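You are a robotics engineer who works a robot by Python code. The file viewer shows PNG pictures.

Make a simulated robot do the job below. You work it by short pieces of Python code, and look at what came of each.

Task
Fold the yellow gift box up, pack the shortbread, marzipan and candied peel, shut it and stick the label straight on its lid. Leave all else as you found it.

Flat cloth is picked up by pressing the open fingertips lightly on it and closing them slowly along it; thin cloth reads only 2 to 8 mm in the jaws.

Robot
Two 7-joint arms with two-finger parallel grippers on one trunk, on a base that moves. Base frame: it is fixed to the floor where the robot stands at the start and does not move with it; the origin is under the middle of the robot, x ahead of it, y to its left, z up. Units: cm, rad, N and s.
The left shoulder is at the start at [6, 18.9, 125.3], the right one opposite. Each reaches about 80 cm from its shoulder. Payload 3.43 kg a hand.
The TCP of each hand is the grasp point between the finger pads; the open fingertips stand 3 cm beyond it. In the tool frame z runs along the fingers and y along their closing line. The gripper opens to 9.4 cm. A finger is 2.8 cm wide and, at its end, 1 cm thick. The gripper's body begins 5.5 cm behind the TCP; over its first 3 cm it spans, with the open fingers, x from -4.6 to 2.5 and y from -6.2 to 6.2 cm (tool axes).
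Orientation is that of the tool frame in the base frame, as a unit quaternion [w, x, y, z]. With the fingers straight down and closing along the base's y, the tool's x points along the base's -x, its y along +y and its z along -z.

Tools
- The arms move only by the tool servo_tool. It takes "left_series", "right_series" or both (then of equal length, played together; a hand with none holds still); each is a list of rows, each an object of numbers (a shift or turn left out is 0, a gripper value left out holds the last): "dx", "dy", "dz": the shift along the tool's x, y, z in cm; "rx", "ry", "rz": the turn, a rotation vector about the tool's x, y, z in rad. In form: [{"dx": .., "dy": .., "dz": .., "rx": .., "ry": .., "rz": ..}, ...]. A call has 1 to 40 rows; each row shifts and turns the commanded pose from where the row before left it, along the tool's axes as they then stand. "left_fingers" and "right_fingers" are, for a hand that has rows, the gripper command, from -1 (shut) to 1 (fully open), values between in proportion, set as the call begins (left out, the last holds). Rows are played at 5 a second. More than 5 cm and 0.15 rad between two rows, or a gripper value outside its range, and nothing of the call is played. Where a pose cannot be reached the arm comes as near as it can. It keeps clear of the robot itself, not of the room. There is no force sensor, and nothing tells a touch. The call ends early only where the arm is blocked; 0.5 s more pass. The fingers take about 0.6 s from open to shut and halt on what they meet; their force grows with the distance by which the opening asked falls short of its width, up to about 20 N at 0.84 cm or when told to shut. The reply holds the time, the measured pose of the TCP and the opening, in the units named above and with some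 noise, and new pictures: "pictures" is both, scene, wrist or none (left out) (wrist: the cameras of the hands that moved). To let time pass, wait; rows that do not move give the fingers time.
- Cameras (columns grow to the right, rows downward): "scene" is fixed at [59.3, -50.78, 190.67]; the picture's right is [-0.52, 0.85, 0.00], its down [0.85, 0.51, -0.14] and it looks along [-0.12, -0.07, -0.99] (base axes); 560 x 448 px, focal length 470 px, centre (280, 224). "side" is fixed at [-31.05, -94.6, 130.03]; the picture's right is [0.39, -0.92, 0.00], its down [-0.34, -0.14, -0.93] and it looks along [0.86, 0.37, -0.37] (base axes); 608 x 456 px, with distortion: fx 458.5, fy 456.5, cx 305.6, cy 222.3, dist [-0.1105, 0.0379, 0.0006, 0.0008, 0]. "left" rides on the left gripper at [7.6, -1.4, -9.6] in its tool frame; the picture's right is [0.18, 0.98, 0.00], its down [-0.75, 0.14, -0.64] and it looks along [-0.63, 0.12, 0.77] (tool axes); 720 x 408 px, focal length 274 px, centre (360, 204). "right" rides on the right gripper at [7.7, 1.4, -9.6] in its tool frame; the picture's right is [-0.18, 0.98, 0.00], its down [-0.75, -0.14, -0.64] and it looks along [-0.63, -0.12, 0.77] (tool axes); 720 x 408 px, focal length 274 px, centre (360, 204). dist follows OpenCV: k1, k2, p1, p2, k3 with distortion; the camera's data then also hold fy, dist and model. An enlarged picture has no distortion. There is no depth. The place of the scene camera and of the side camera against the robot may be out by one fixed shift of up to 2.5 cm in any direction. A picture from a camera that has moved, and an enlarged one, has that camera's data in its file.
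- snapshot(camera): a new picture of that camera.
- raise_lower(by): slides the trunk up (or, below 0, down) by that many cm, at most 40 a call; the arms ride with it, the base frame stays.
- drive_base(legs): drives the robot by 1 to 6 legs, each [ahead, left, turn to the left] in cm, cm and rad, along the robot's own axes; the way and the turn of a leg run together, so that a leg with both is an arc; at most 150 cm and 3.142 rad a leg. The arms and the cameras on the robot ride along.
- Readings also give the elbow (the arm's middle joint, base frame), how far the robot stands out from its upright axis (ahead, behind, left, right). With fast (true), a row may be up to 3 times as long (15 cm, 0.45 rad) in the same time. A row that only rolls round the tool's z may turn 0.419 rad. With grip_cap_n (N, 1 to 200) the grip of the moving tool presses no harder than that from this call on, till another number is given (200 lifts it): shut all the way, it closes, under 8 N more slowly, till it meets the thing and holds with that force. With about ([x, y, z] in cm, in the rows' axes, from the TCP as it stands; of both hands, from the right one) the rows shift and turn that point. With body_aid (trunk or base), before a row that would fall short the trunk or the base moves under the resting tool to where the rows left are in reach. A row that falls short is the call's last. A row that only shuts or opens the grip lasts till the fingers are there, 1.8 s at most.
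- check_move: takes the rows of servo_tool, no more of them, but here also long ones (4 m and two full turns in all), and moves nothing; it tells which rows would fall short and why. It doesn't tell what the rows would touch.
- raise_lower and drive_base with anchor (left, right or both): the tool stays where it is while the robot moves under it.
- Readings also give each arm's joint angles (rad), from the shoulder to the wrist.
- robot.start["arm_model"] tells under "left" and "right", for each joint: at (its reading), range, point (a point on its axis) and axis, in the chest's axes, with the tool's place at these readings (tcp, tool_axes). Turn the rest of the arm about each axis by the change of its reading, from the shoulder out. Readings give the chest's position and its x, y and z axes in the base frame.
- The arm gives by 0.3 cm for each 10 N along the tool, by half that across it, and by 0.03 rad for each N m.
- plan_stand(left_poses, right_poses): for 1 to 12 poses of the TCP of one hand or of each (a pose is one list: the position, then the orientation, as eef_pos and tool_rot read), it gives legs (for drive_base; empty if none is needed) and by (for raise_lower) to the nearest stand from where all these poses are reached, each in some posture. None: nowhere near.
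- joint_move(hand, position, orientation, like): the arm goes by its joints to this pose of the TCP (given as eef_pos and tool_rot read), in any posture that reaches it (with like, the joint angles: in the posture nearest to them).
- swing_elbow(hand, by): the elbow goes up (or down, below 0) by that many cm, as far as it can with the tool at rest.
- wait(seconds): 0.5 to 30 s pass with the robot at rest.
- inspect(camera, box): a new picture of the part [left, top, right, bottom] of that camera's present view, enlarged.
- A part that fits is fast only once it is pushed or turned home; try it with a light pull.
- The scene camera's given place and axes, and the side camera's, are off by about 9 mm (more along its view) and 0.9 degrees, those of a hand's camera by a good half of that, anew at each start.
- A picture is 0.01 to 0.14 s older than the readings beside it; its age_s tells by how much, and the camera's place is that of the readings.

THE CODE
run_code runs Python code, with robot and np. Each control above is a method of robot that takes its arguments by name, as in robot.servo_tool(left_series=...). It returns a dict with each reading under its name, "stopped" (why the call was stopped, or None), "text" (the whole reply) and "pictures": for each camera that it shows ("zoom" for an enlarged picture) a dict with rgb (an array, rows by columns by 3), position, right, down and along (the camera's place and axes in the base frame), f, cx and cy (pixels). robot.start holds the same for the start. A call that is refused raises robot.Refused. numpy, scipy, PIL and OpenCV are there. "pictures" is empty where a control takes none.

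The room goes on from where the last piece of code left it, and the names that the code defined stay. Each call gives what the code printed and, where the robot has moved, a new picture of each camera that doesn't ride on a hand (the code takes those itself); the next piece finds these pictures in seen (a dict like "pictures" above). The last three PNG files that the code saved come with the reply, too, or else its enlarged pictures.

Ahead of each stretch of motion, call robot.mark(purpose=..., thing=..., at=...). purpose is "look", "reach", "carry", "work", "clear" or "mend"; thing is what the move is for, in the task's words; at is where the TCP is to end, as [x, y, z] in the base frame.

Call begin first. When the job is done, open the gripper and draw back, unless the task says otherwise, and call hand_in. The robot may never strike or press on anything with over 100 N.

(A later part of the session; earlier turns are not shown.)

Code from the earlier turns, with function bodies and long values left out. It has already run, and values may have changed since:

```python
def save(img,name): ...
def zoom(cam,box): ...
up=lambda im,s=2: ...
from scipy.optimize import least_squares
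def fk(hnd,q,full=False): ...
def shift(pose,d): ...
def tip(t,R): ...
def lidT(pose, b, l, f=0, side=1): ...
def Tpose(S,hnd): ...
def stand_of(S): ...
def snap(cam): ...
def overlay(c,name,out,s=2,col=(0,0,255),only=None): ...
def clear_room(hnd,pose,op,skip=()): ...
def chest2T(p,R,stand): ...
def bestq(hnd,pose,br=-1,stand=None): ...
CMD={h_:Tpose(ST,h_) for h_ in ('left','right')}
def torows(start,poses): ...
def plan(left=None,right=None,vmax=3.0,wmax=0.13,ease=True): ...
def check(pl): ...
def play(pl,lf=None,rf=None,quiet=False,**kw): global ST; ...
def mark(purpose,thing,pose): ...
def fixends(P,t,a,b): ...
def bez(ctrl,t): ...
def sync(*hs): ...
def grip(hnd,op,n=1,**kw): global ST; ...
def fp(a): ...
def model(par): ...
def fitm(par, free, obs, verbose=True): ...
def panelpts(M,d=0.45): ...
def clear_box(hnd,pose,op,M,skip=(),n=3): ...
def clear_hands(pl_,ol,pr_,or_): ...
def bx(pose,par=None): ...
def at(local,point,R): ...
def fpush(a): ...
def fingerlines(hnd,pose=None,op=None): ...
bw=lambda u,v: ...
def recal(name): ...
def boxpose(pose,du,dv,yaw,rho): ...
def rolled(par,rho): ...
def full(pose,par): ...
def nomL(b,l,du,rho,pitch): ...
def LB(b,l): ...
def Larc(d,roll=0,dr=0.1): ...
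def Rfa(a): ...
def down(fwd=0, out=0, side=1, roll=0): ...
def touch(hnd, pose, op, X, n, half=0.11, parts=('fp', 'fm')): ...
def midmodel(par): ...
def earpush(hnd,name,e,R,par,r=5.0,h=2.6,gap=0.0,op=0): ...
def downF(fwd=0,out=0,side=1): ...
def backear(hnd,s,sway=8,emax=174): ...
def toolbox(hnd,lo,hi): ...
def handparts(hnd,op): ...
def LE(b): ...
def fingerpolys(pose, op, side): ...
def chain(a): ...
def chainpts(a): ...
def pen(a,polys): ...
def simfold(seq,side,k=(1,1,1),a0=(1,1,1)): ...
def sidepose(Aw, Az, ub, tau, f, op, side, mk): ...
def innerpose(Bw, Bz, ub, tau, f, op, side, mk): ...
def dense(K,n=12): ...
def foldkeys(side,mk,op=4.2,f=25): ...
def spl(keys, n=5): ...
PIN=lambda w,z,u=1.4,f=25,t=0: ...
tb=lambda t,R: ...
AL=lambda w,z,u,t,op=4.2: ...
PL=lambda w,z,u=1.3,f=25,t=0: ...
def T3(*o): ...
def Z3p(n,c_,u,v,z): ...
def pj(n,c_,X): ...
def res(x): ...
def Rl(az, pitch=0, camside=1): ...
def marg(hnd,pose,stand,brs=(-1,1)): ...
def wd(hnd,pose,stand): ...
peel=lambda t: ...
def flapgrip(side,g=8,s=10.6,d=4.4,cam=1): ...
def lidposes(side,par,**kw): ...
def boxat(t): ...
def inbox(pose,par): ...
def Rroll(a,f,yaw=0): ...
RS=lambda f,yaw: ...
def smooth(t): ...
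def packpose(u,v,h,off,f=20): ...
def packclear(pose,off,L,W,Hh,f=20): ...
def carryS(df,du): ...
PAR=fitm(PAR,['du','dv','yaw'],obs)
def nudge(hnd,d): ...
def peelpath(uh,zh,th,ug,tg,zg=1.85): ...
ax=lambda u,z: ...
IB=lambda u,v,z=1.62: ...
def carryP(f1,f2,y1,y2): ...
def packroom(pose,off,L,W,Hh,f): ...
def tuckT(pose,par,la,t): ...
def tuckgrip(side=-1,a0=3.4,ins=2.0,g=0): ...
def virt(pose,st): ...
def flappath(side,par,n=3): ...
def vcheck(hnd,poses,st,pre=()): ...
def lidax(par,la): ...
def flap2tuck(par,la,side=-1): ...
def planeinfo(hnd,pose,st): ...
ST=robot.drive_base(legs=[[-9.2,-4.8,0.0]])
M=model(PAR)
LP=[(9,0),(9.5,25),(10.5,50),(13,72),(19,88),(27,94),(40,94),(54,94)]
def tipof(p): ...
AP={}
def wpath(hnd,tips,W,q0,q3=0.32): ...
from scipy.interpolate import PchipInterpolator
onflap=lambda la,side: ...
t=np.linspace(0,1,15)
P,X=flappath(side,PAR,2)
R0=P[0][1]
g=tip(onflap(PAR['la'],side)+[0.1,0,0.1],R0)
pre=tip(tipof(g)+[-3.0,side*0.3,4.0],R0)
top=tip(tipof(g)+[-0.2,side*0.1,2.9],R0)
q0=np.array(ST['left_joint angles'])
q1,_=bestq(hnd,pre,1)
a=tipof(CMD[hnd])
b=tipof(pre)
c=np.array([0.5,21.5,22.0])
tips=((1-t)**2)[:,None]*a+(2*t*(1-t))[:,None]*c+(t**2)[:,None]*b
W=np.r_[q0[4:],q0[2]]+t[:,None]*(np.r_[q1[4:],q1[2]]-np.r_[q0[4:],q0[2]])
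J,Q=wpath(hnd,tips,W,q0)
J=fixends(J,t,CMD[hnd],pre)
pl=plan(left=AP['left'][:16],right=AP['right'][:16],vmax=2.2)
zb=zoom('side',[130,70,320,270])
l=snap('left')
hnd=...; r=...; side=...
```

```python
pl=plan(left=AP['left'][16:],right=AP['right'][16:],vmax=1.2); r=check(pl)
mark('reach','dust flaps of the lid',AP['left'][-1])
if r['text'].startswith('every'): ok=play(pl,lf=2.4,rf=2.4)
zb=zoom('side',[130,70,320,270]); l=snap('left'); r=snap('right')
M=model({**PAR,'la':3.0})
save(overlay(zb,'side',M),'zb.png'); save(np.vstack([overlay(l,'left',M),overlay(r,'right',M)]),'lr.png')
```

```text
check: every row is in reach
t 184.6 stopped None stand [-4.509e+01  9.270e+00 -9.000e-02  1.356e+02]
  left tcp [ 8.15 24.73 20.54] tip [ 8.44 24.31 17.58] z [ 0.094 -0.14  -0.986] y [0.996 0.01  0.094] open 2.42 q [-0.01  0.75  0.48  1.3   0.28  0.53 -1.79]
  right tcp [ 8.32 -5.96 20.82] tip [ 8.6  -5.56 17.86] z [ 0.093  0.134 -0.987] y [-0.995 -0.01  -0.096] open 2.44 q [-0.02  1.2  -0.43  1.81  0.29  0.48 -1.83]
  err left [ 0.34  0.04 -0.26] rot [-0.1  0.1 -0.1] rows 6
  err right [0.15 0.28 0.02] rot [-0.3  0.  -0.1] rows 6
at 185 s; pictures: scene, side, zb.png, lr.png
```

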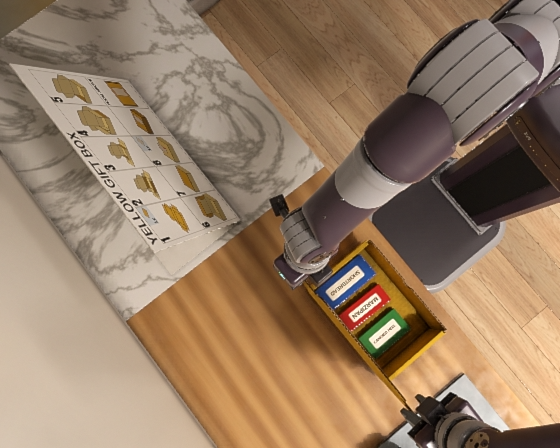

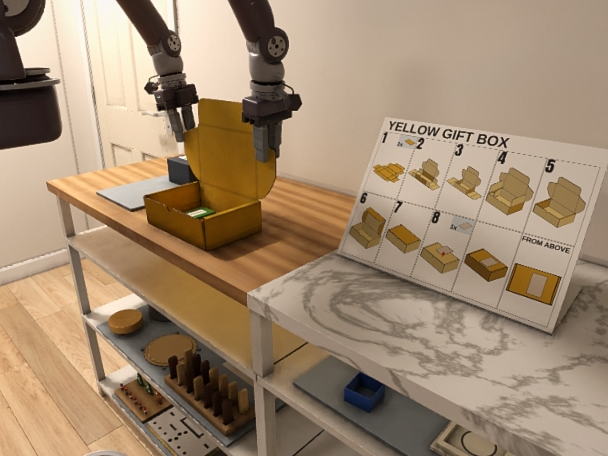

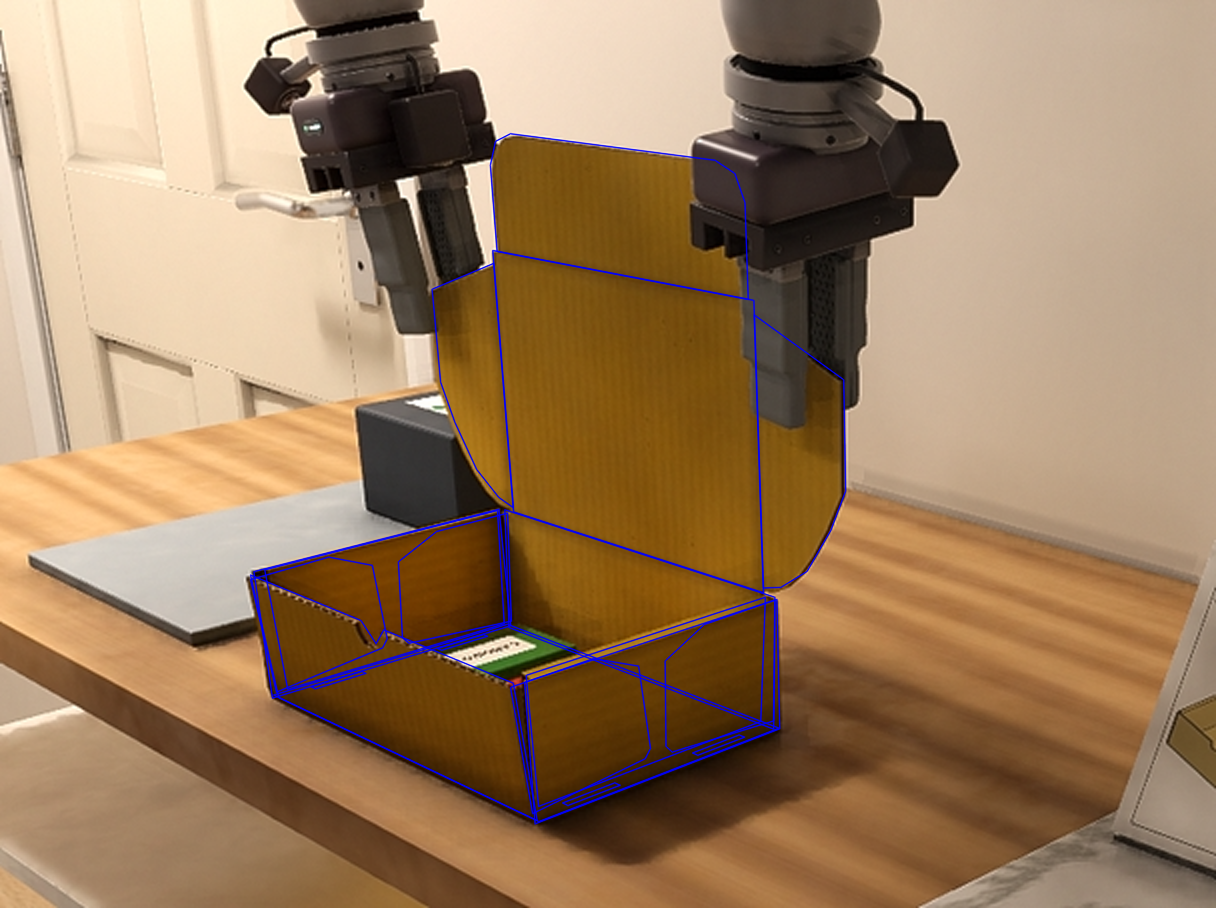

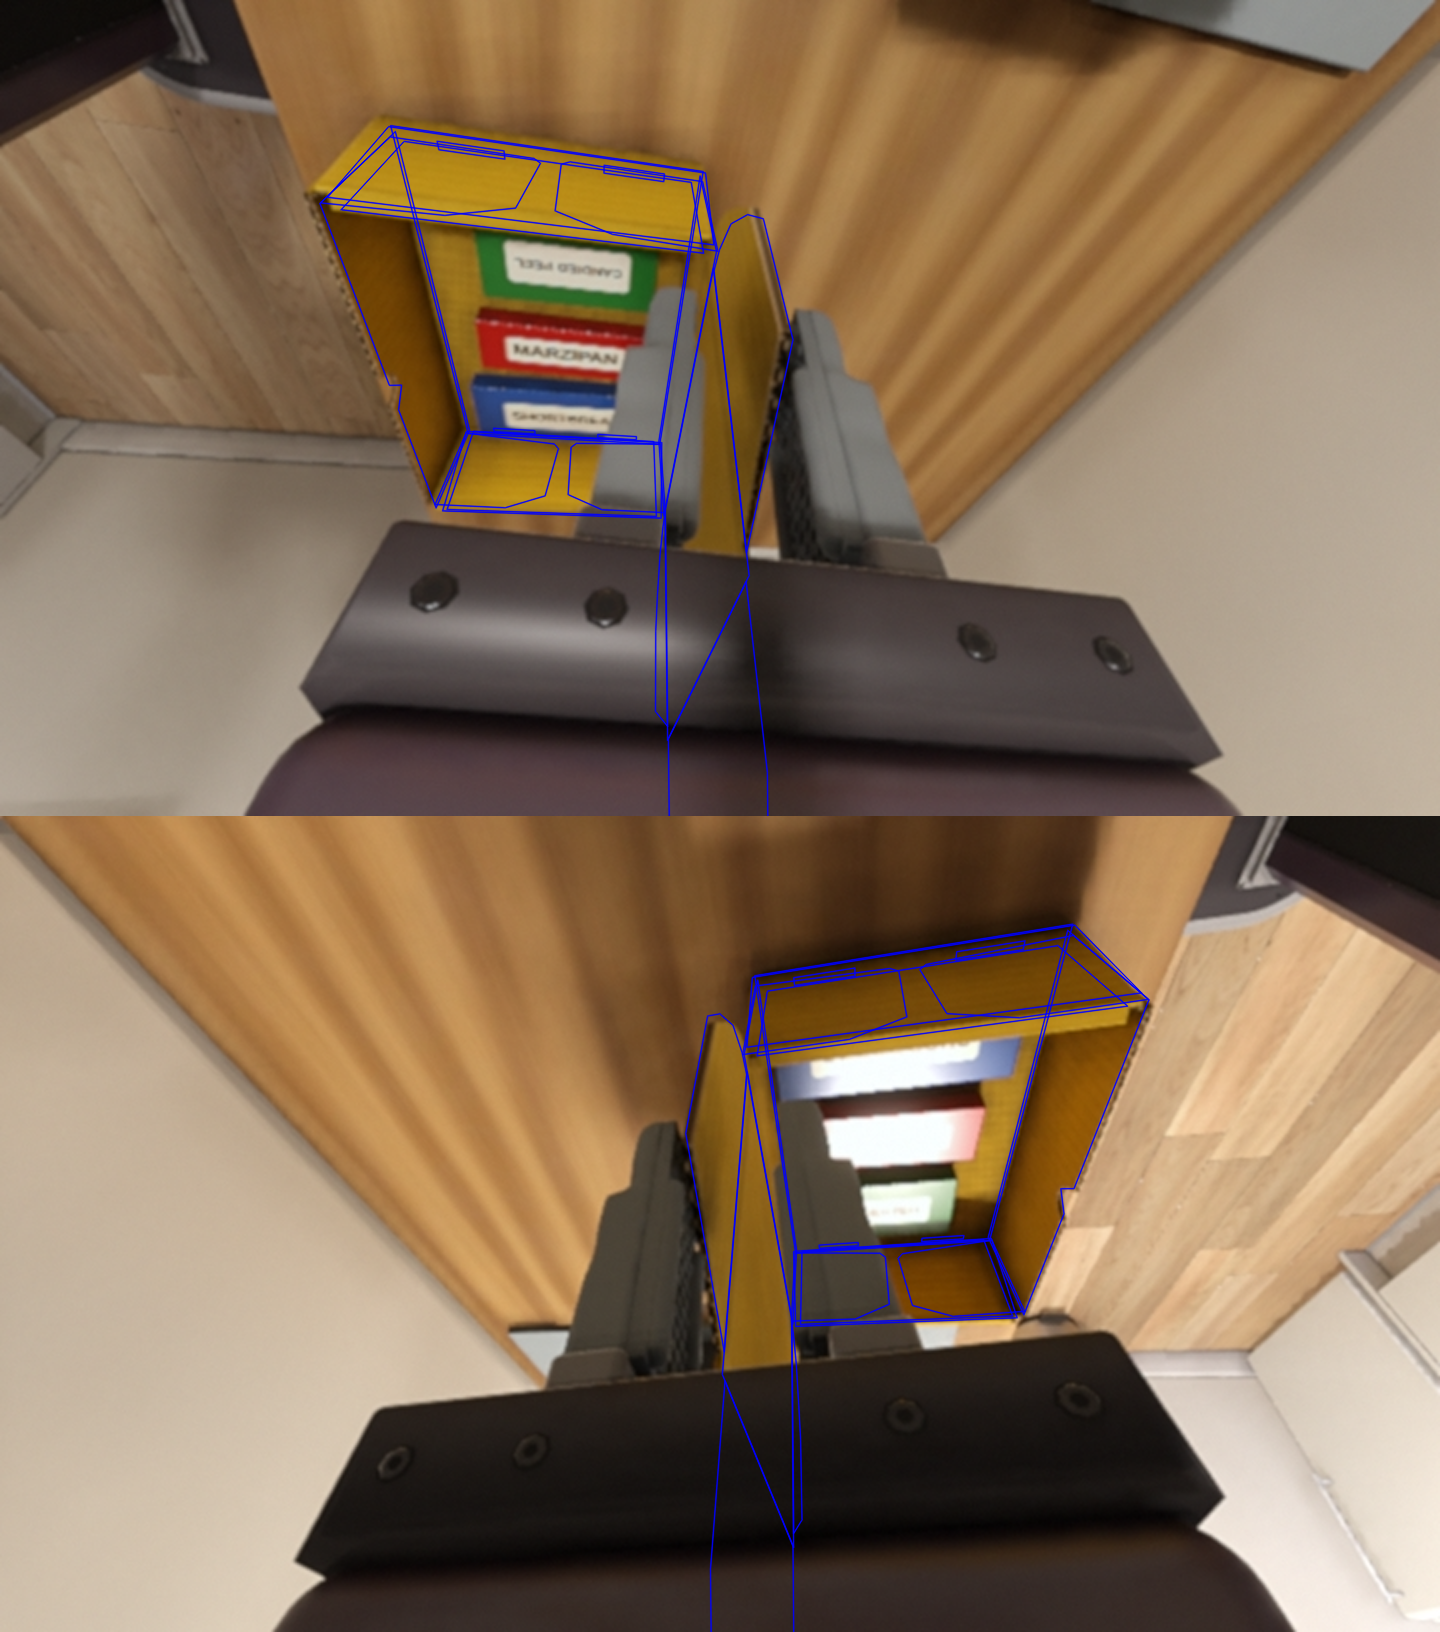

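```python
nudge('left',[0.35,0.06,-0.17]); nudge('right',[0.15,0.19,-0.03])
PAR.update(dv=9.27,du=1.21,yaw=0.8)
GR={}
for hnd,side in (('left',1),('right',-1)):
    es,ed,ev=lidax(PAR,9); o=tipof(bx(lidT(flapgrip(side,s=0,d=0),PAR['ba'],PAR['ba']+9,0,side),PAR)); r_=tipof(CMD[hnd])-o
    GR[side]=dict(s=float(r_@es),d=float(side*r_@ev)); print(hnd,GR[side],'normal',r_@ed)
def fpose(side,la,f,par=None):
    par=par or PAR; return bx(lidT(flapgrip(side,**GR[side]),par['ba'],par['ba']+la,f,side),par)
K=np.array(LP,float); tt=np.linspace(0,len(K)-1,4*(len(K)-1)+1); X=PchipInterpolator(np.arange(len(K)),K)(tt); print(X.round(0).tolist())
lift=lambda la:np.array([0,0,0.08*np.clip((la-9)/30,0,1)])
FP={h_:[shift(fpose(s_,*x),lift(x[0])) for x in X] for h_,s_ in (('left',1),('right',-1))}
for i in (0,8,12,16,20,24,28):
    Mi=model({**PAR,'la':X[i,0],'dL':X[i,1],'dR':X[i,1]})
    print(X[i].round(0),clear_box('left',FP['left'][i],0.3,Mi,skip=(('f','dustL'),),n=2),clear_box('right',FP['right'][i],0.3,Mi,skip=(('f','dustR'),),n=2),clear_hands(FP['left'][i],0.3,FP['right'][i],0.3),clear_room('right',FP['right'][i],0.3))
old=dict(CMD)
for h_ in FP: CMD[h_]=FP[h_][0]
pl=plan(left=FP['left'][1:19],right=FP['right'][1:19],vmax=1.5,wmax=0.12)
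CMD.update(old)
pl={h_:[FP[h_][0]]*3+pl[h_] for h_ in pl}; r=check(pl); print(len(pl['left']))
```

```text
left {'s': 10.389712650559803, 'd': 4.316121342480955} normal -0.4102344356802713
right {'s': 10.55561422379627, 'd': 4.350995742315144} normal -0.14796099484720335
[[9.0, 0.0], [9.0, 6.0], [9.0, 12.0], [9.0, 19.0], [10.0, 25.0], [10.0, 31.0], [10.0, 38.0], [10.0, 44.0], [10.0, 50.0], [11.0, 56.0], [11.0, 62.0], [12.0, 67.0], [13.0, 72.0], [14.0, 77.0], [16.0, 81.0], [17.0, 85.0], [19.0, 88.0], [21.0, 90.0], [23.0, 92.0], [25.0, 93.0], [27.0, 94.0], [30.0, 94.0], [33.0, 94.0], [37.0, 94.0], [40.0, 94.0], [43.0, 94.0], [47.0, 94.0], [50.0, 94.0], [54.0, 94.0]]
[9. 0.] [(1.5, 'cube', 'tuck'), (2.9, 'fm', 'lid')] [(1.6, 'cube', 'tuck'), (3.0, 'fm', 'lid')] (23.4, 'cube', 'cube') (8.07, 'cam', 'card2')
[10. 50.] [(1.3, 'cube', 'tuck'), (2.9, 'fm', 'lid')] [(1.4, 'cube', 'tuck'), (2.9, 'fm', 'lid')] (17.9, 'body', 'body') (15.85, 'body', 'card2')
[13. 72.] [(1.1, 'cube', 'tuck'), (2.9, 'fm', 'lid')] [(1.2, 'cube', 'tuck'), (2.9, 'fm', 'lid')] (13.8, 'body', 'body') (16.56, 'fp', 'table')
[19. 88.] [(1.0, 'cube', 'tuck'), (2.9, 'fm', 'lid')] [(1.0, 'cube', 'tuck'), (2.9, 'fm', 'lid')] (11.4, 'body', 'body') (15.75, 'fp', 'table')
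[27. 94.] [(0.8, 'cube', 'tuck'), (2.8, 'fm', 'lid')] [(0.9, 'cube', 'tuck'), (2.8, 'fp', 'lid')] (9.8, 'wrist', 'wrist') (14.51, 'fm', 'table')
[40. 94.] [(0.8, 'cube', 'tuck'), (2.7, 'fm', 'lid')] [(0.9, 'cube', 'tuck'), (2.8, 'fp', 'lid')] (9.8, 'wrist', 'wrist') (12.22, 'fm', 'table')
[54. 94.] [(0.8, 'cube', 'tuck'), (2.0, 'fp', 'inL')] [(0.8, 'cube', 'tuck'), (2.1, 'fm', 'inR')] (9.8, 'wrist', 'wrist') (9.45, 'fm', 'table')
check: every row is in reach
18
at 185 s; pictures: scene, side
```

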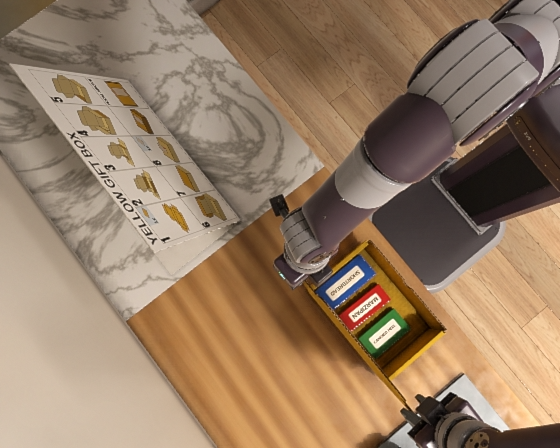

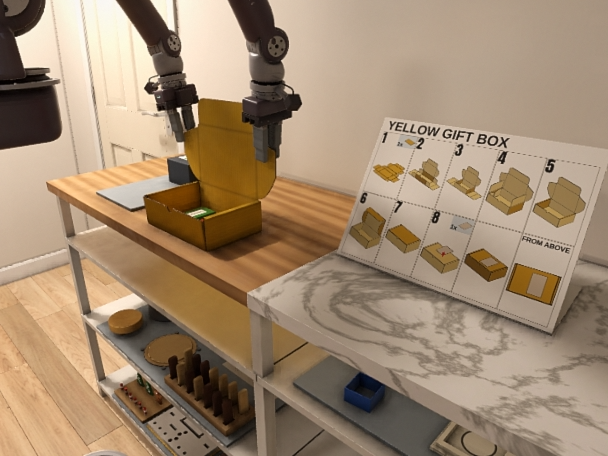

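```python
mark('work','dust flaps of the lid',pl['left'][-1])
ok=play(pl,lf=0,rf=0,grip_cap_n=12)
za=zoom('scene',[280,235,480,435]); zb=zoom('side',[130,70,320,270]); l=snap('left'); r=snap('right')
M=model({**PAR,'la':X[18,0],'dL':X[18,1],'dR':X[18,1]})
save(overlay(za,'scene',M),'za.png'); save(overlay(zb,'side',M),'zb.png'); save(np.vstack([overlay(l,'left',M),overlay(r,'right',M)]),'lr.png')
```

```text
t 189.2 stopped None stand [-4.539e+01  9.300e+00 -9.000e-02  1.352e+02]
  left tcp [ 0.1  19.81 18.46] tip [ 1.47 19.84 15.79] z [ 0.454  0.011 -0.891] y [-0.049  0.999 -0.013] open 0.22 q [-0.28  0.48  0.78  1.72  0.45 -0.32 -0.13]
  right tcp [ 0.42 -1.28 18.56] tip [ 1.79 -1.28 15.89] z [ 0.457 -0.001 -0.89 ] y [0.017 1.    0.008] open 0.23 q [-0.27  1.05 -0.26  2.33  0.28 -0.46  0.  ]
  err left [-0.11  0.12  0.07] rot [-0.1  0.1  0. ] rows 18
  err right [ 0.01 -0.11  0.02] rot [-0.3 -0.1  0.2] rows 18
at 189 s; pictures: scene, side, za.png, zb.png, lr.png
```

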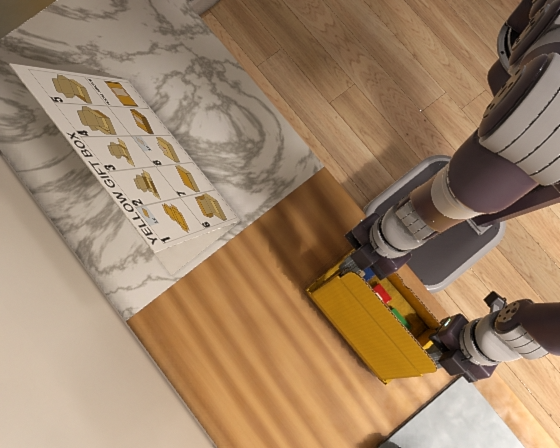

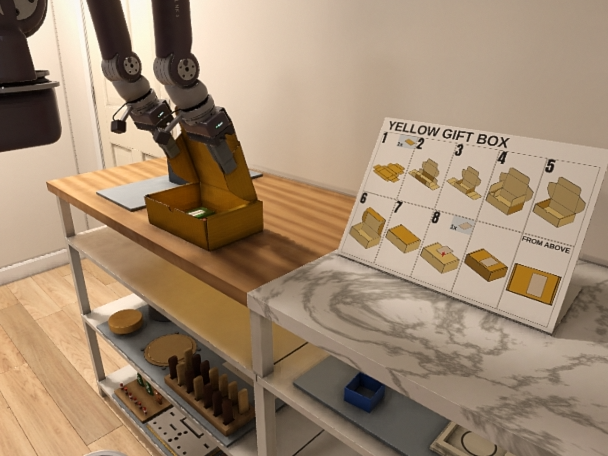

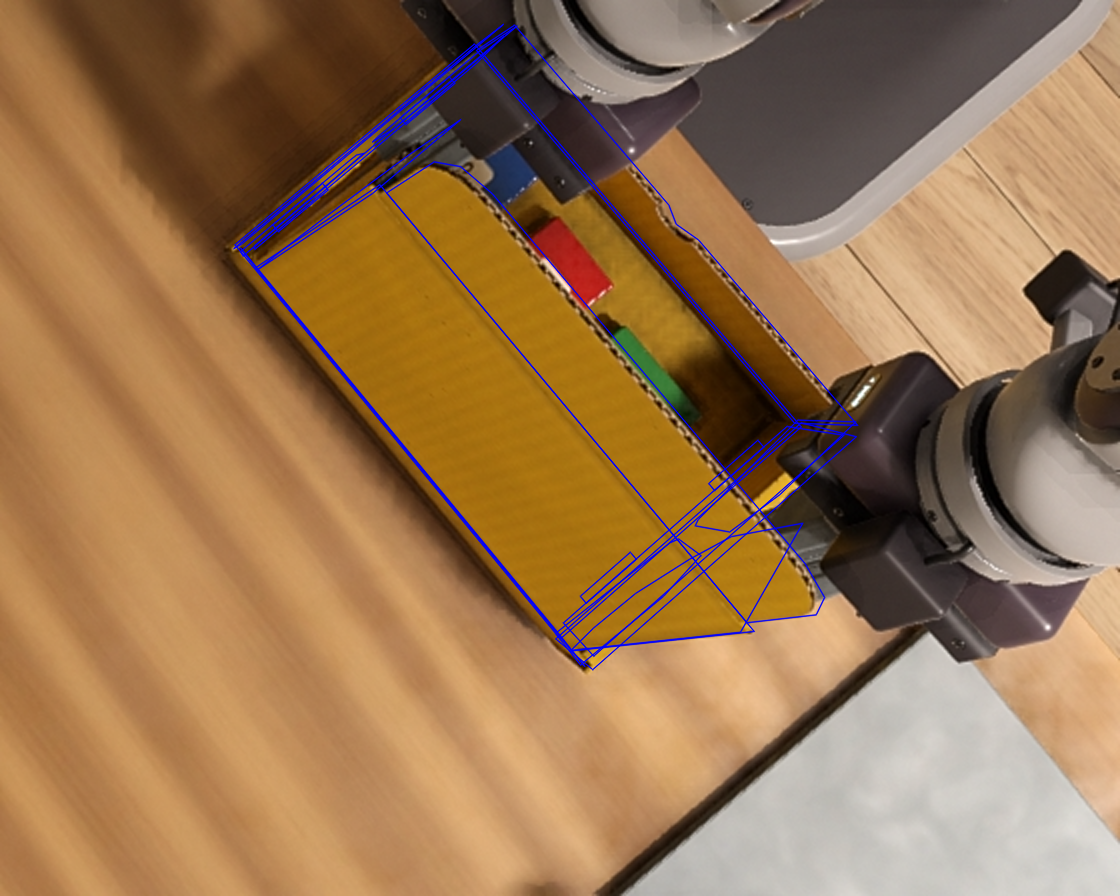

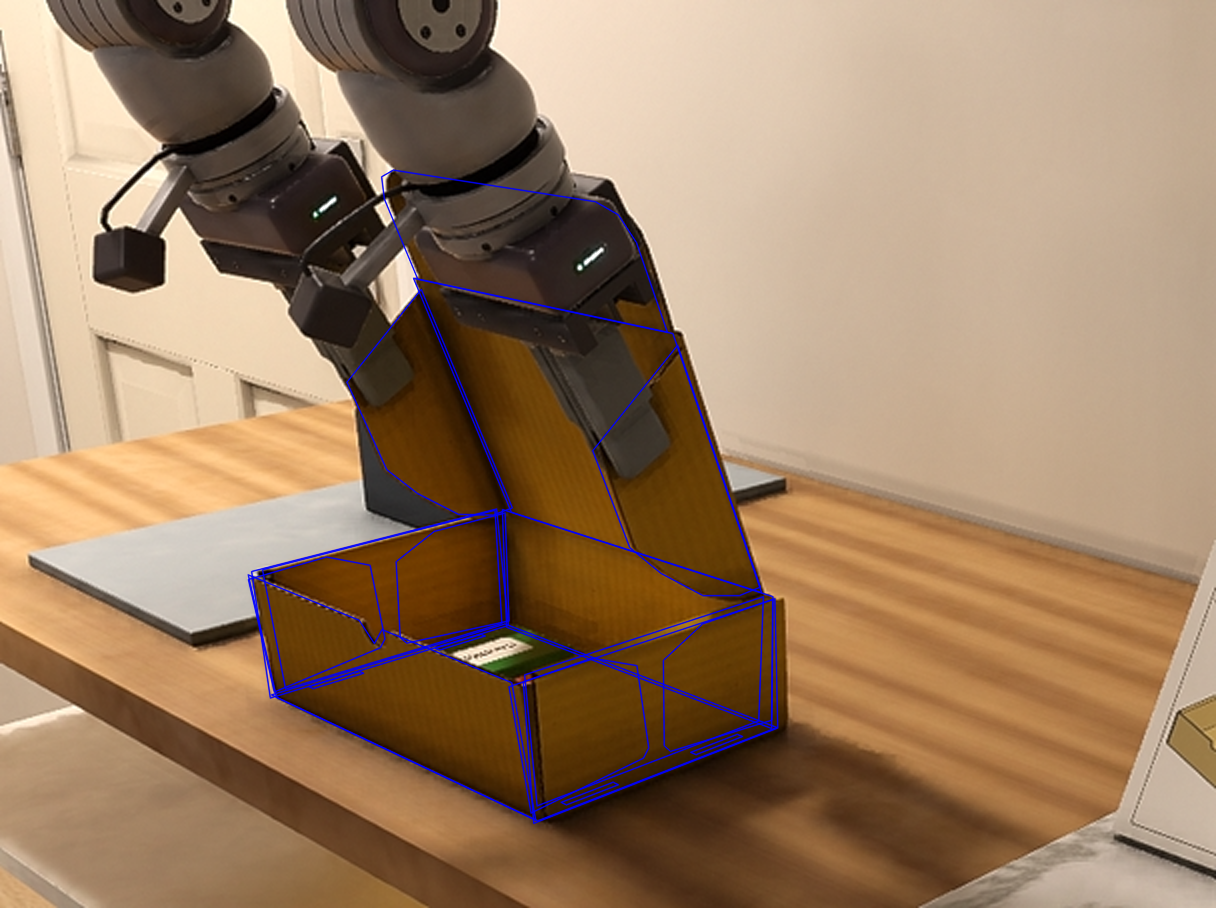

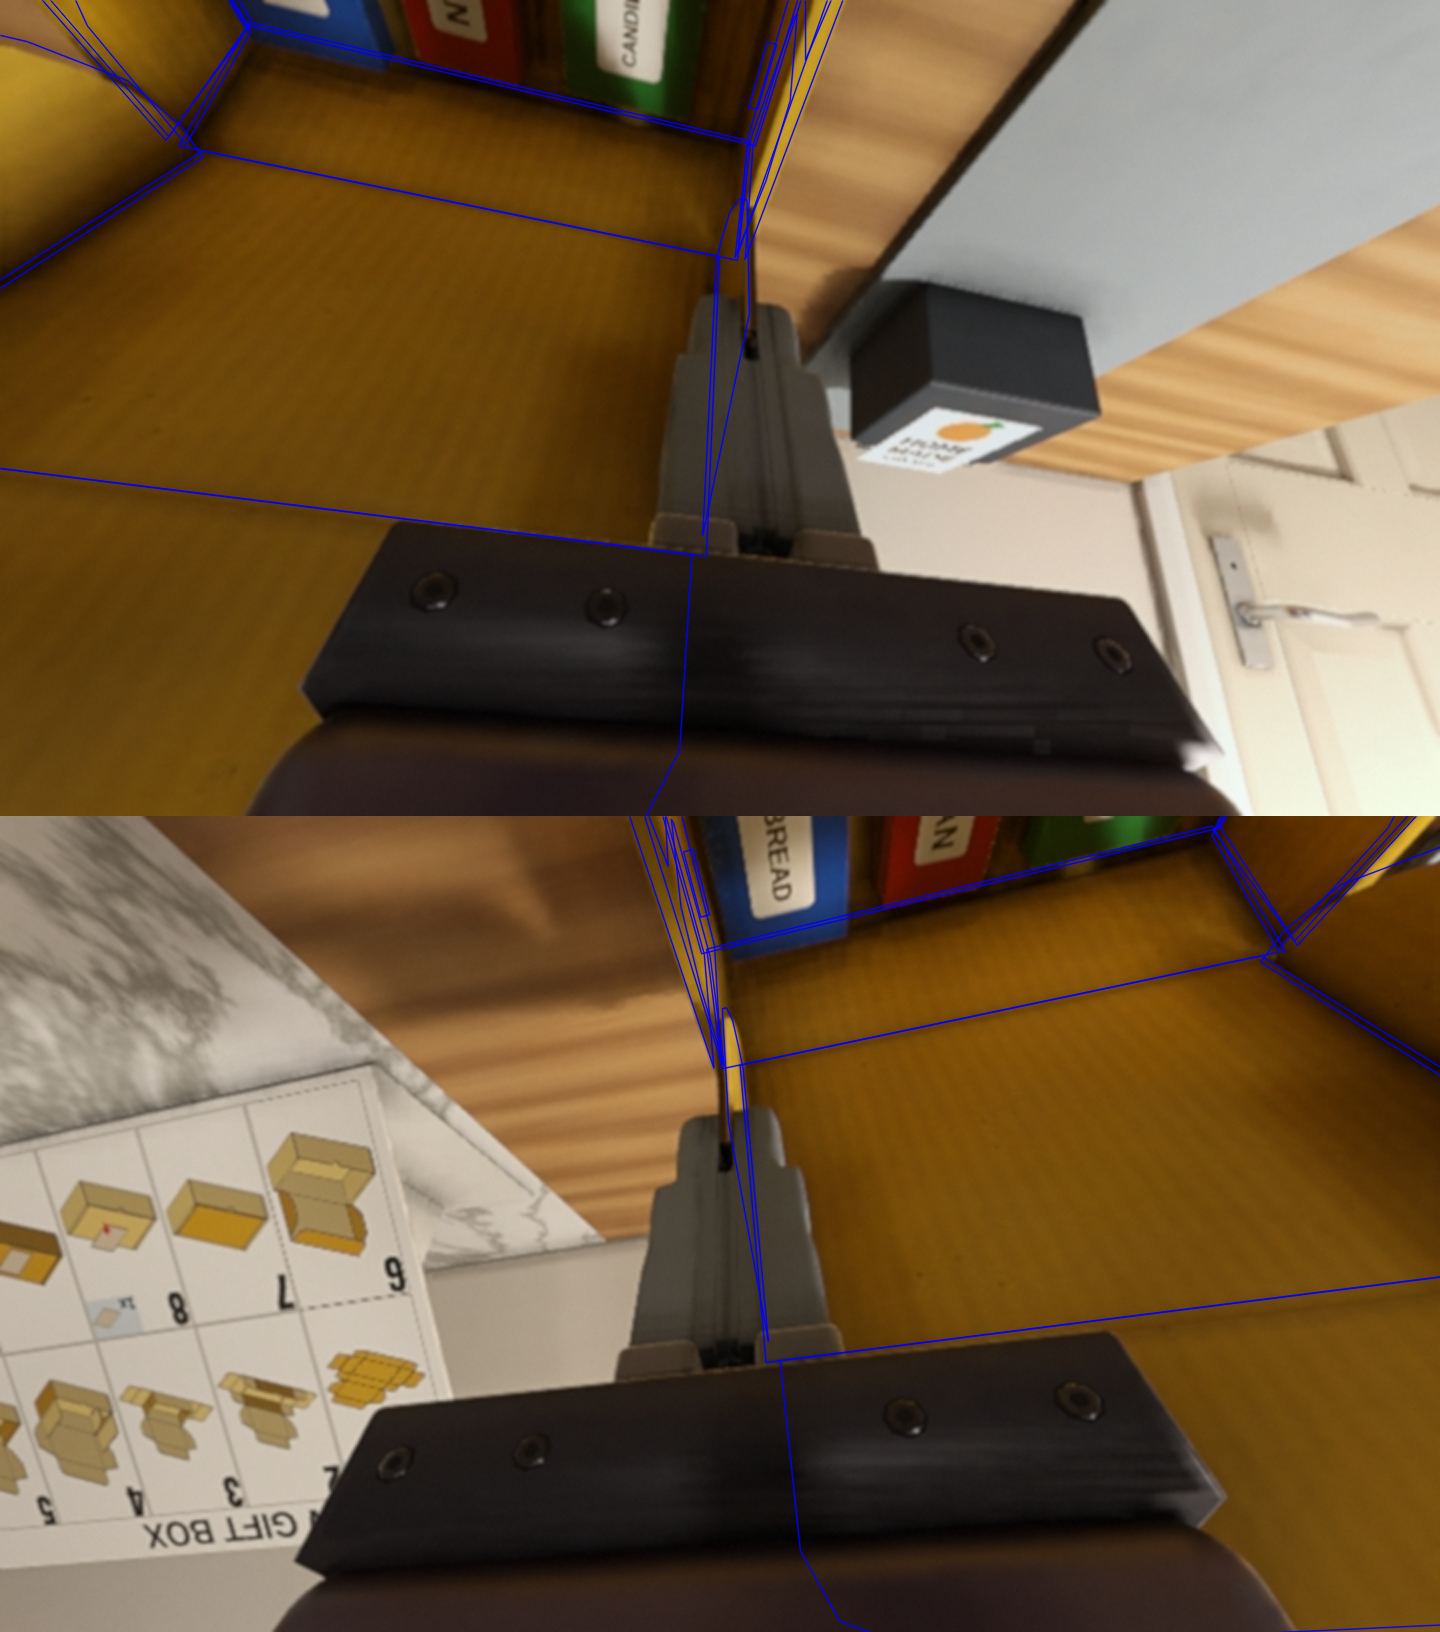

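```python
pl=plan(left=FP['left'][19:],right=FP['right'][19:],vmax=1.2,wmax=0.08); r=check(pl)
mark('work','lid',pl['left'][-1])
if r['text'].startswith('every'): ok=play(pl)
za=zoom('scene',[280,235,480,435]); zb=zoom('side',[130,120,290,260]); l=snap('left'); r=snap('right')
PAR.update(la=54,dL=94,dR=94); M=model(PAR)
save(overlay(za,'scene',M),'za.png'); save(overlay(zb,'side',M),'zb.png'); save(np.vstack([overlay(l,'left',M),overlay(r,'right',M)]),'lr.png')
```

```text
check: every row is in reach
t 191.4 stopped None stand [-4.543e+01  9.280e+00 -8.000e-02  1.352e+02]
  left tcp [-4.32 19.53 12.35] tip [-1.75 19.59 10.8 ] z [ 0.856  0.02  -0.517] y [-0.054  0.997 -0.052] open 0.22 q [-0.48  0.74  1.21  1.49  0.45 -1.29  0.21]
  right tcp [-4.24 -1.14 12.3 ] tip [-1.69 -1.14 10.73] z [ 0.852 -0.    -0.524] y [0.029 0.998 0.047] open 0.23 q [-0.44  1.46 -0.    2.29  0.37 -1.57  0.3 ]
  err left [-0.08  0.07  0.16] rot [ 0.1 -0.4 -0.2] rows 9
  err right [-0.14 -0.07  0.03] rot [-0.4  0.1  0.1] rows 9
at 191 s; pictures: scene, side, za.png, zb.png, lr.png
```

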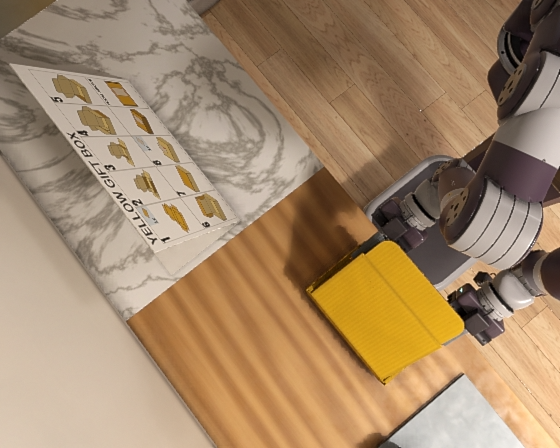

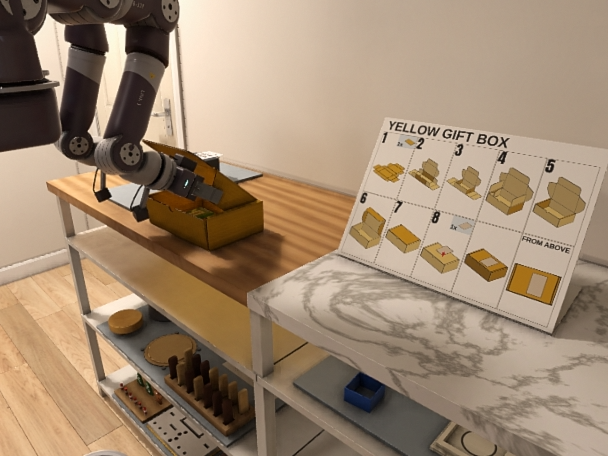

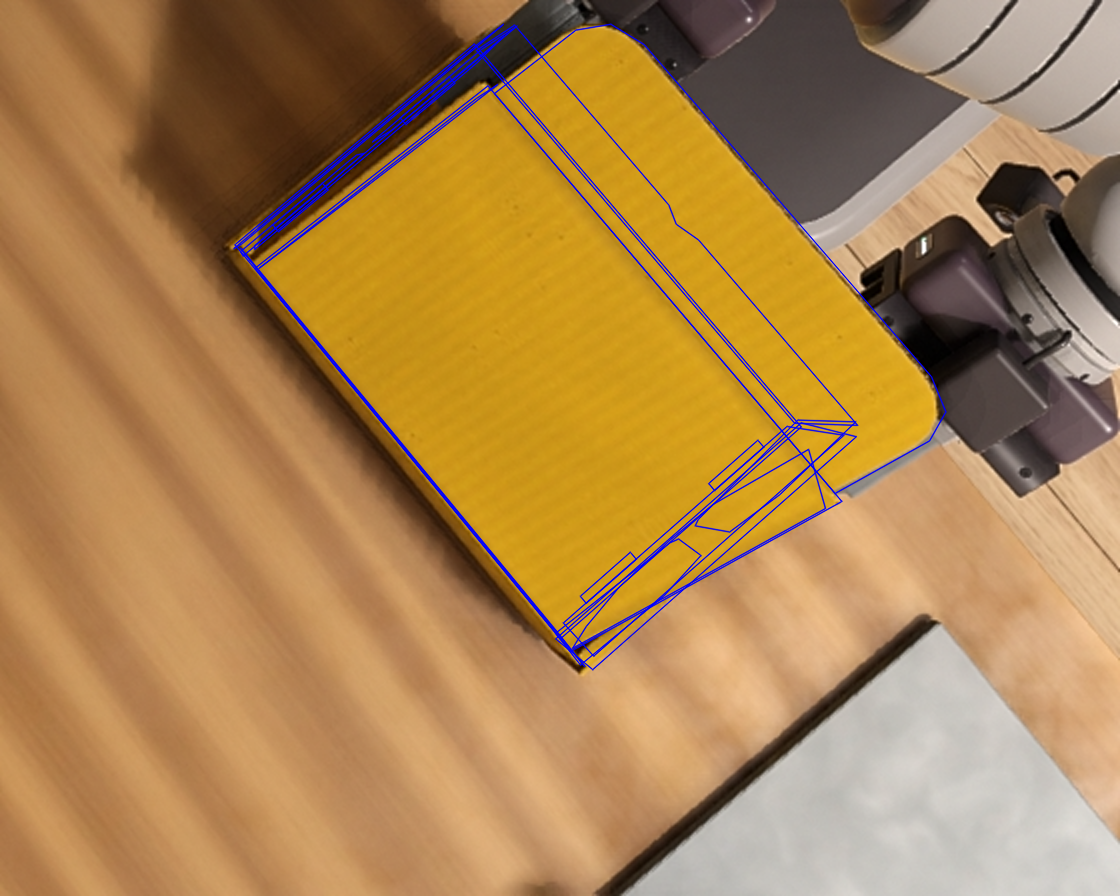

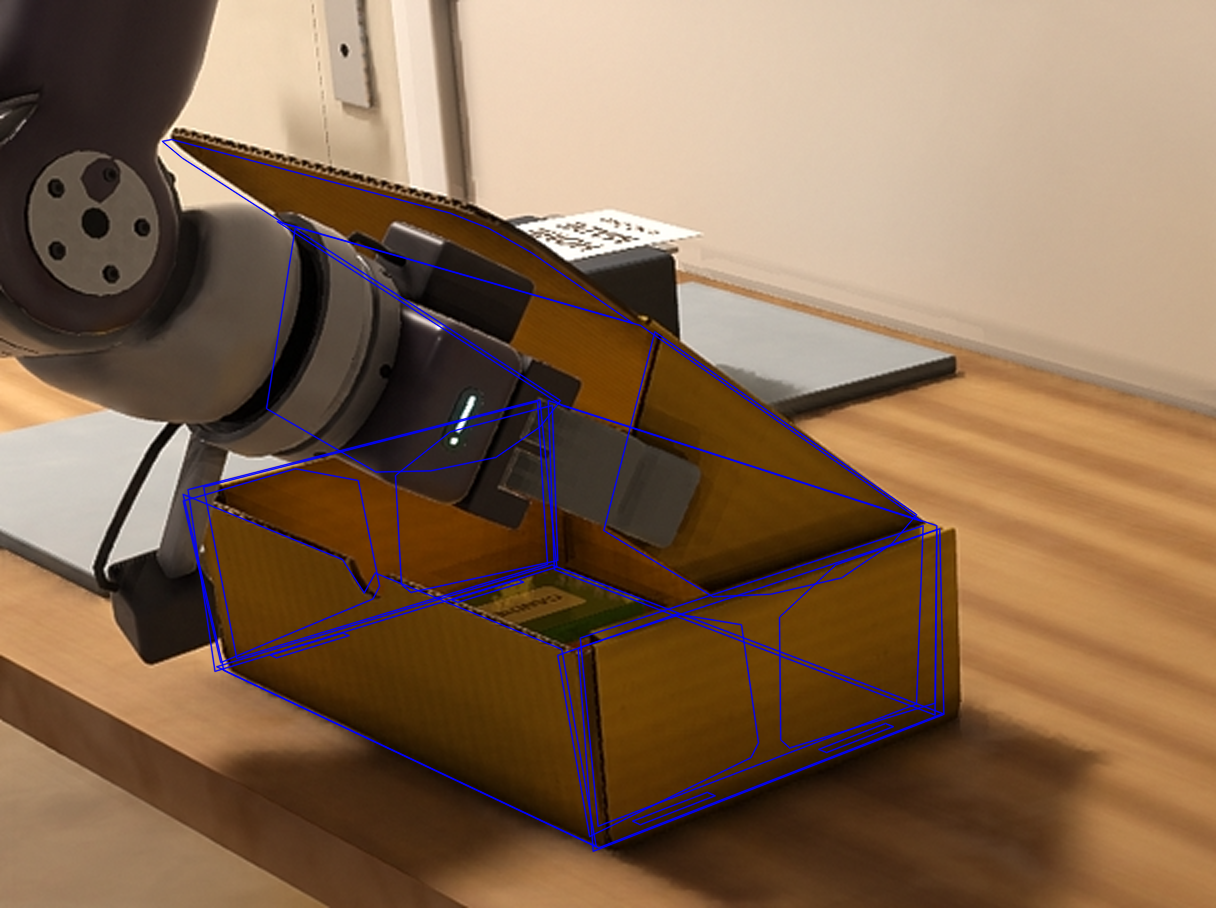

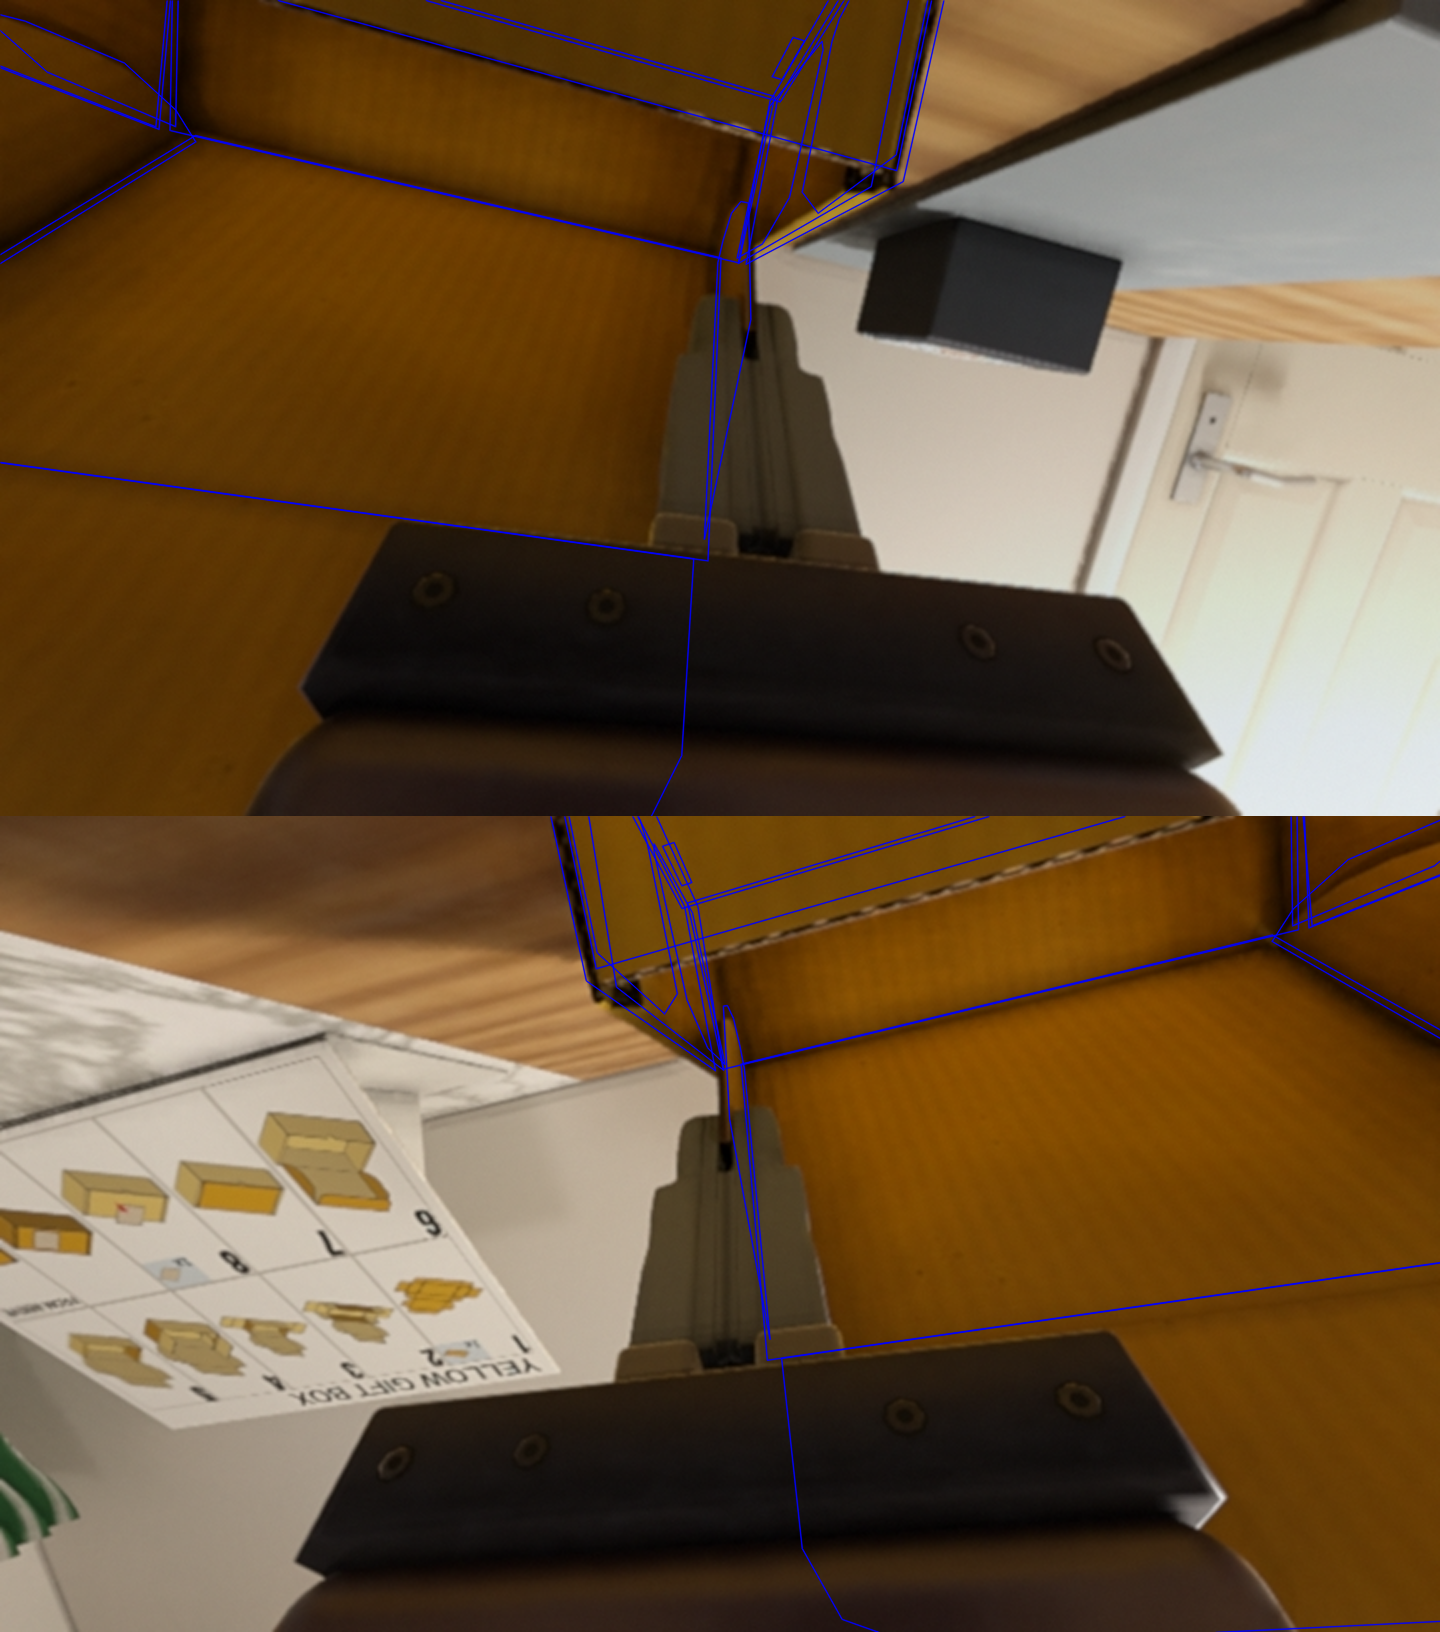

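```python
zc=zoom('side',[192,185,272,255]); zd=zoom('side',[135,130,235,230])
o=[('side',zb,'front',1,583,649),('side',zb,'front',0,599,843),('side',zb,'front',5,204,498),('side',zb,'front',6,225,664),('side',zb,'outR',3,957,712),('side',zb,'outR',2,955,529),
   ('side',zb,'lid',1,650,319),('side',zb,'dustR',5,612,522),('scene',za,'lid',1,484,83),('scene',za,'lid',2,838,500),('scene',za,'outR',2,229,246),('scene',za,'outL',2,584,673),('scene',za,'lid',0,257,266),
   ('left',l,'front',5,888,172),('right',r,'front',1,604,985-816)]
P2=fitm({**PAR,'pitch':0,'dz':0},['du','dv','yaw','fa','ba','la','pitch','dz'],o)
M2=model(P2)
save(np.hstack([up(zc['rgb'],2),overlay(zc,'side',M2)])[:, :],'zc.png'); save(overlay(zd,'side',M2),'zd.png'); save(np.vstack([overlay(l,'left',M2),overlay(r,'right',M2)]),'lr.png')
```

```text
{'du': 1.52, 'fa': 86.39, 'dv': 9.19, 'yaw': 1.08, 'eFL': 88, 'eFR': 90, 'ba': 89.85, 'la': 49.53, 'dL': 94, 'dR': 94, 'eBR': 90, 'eBL': 88, 'sR1': 88.75, 'sR2': 80, 'sR3': 98, 'sL1': 88.98, 'sL2': 82, 'sL3': 98, 'pitch': 0.4, 'dz': -0.07}
res [ -3.  -4.   9.   2.  -7.  -6.   7.   6.  -5.   3.  -6.   0.  -2.  -0.
  -5.   2.  -1.   4.   1.   2.   5.   3.   2.  -0.  -3.   1. -10.   4.
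  -2.  -5.]
at 191 s; pictures: zd.png, lr.png
```

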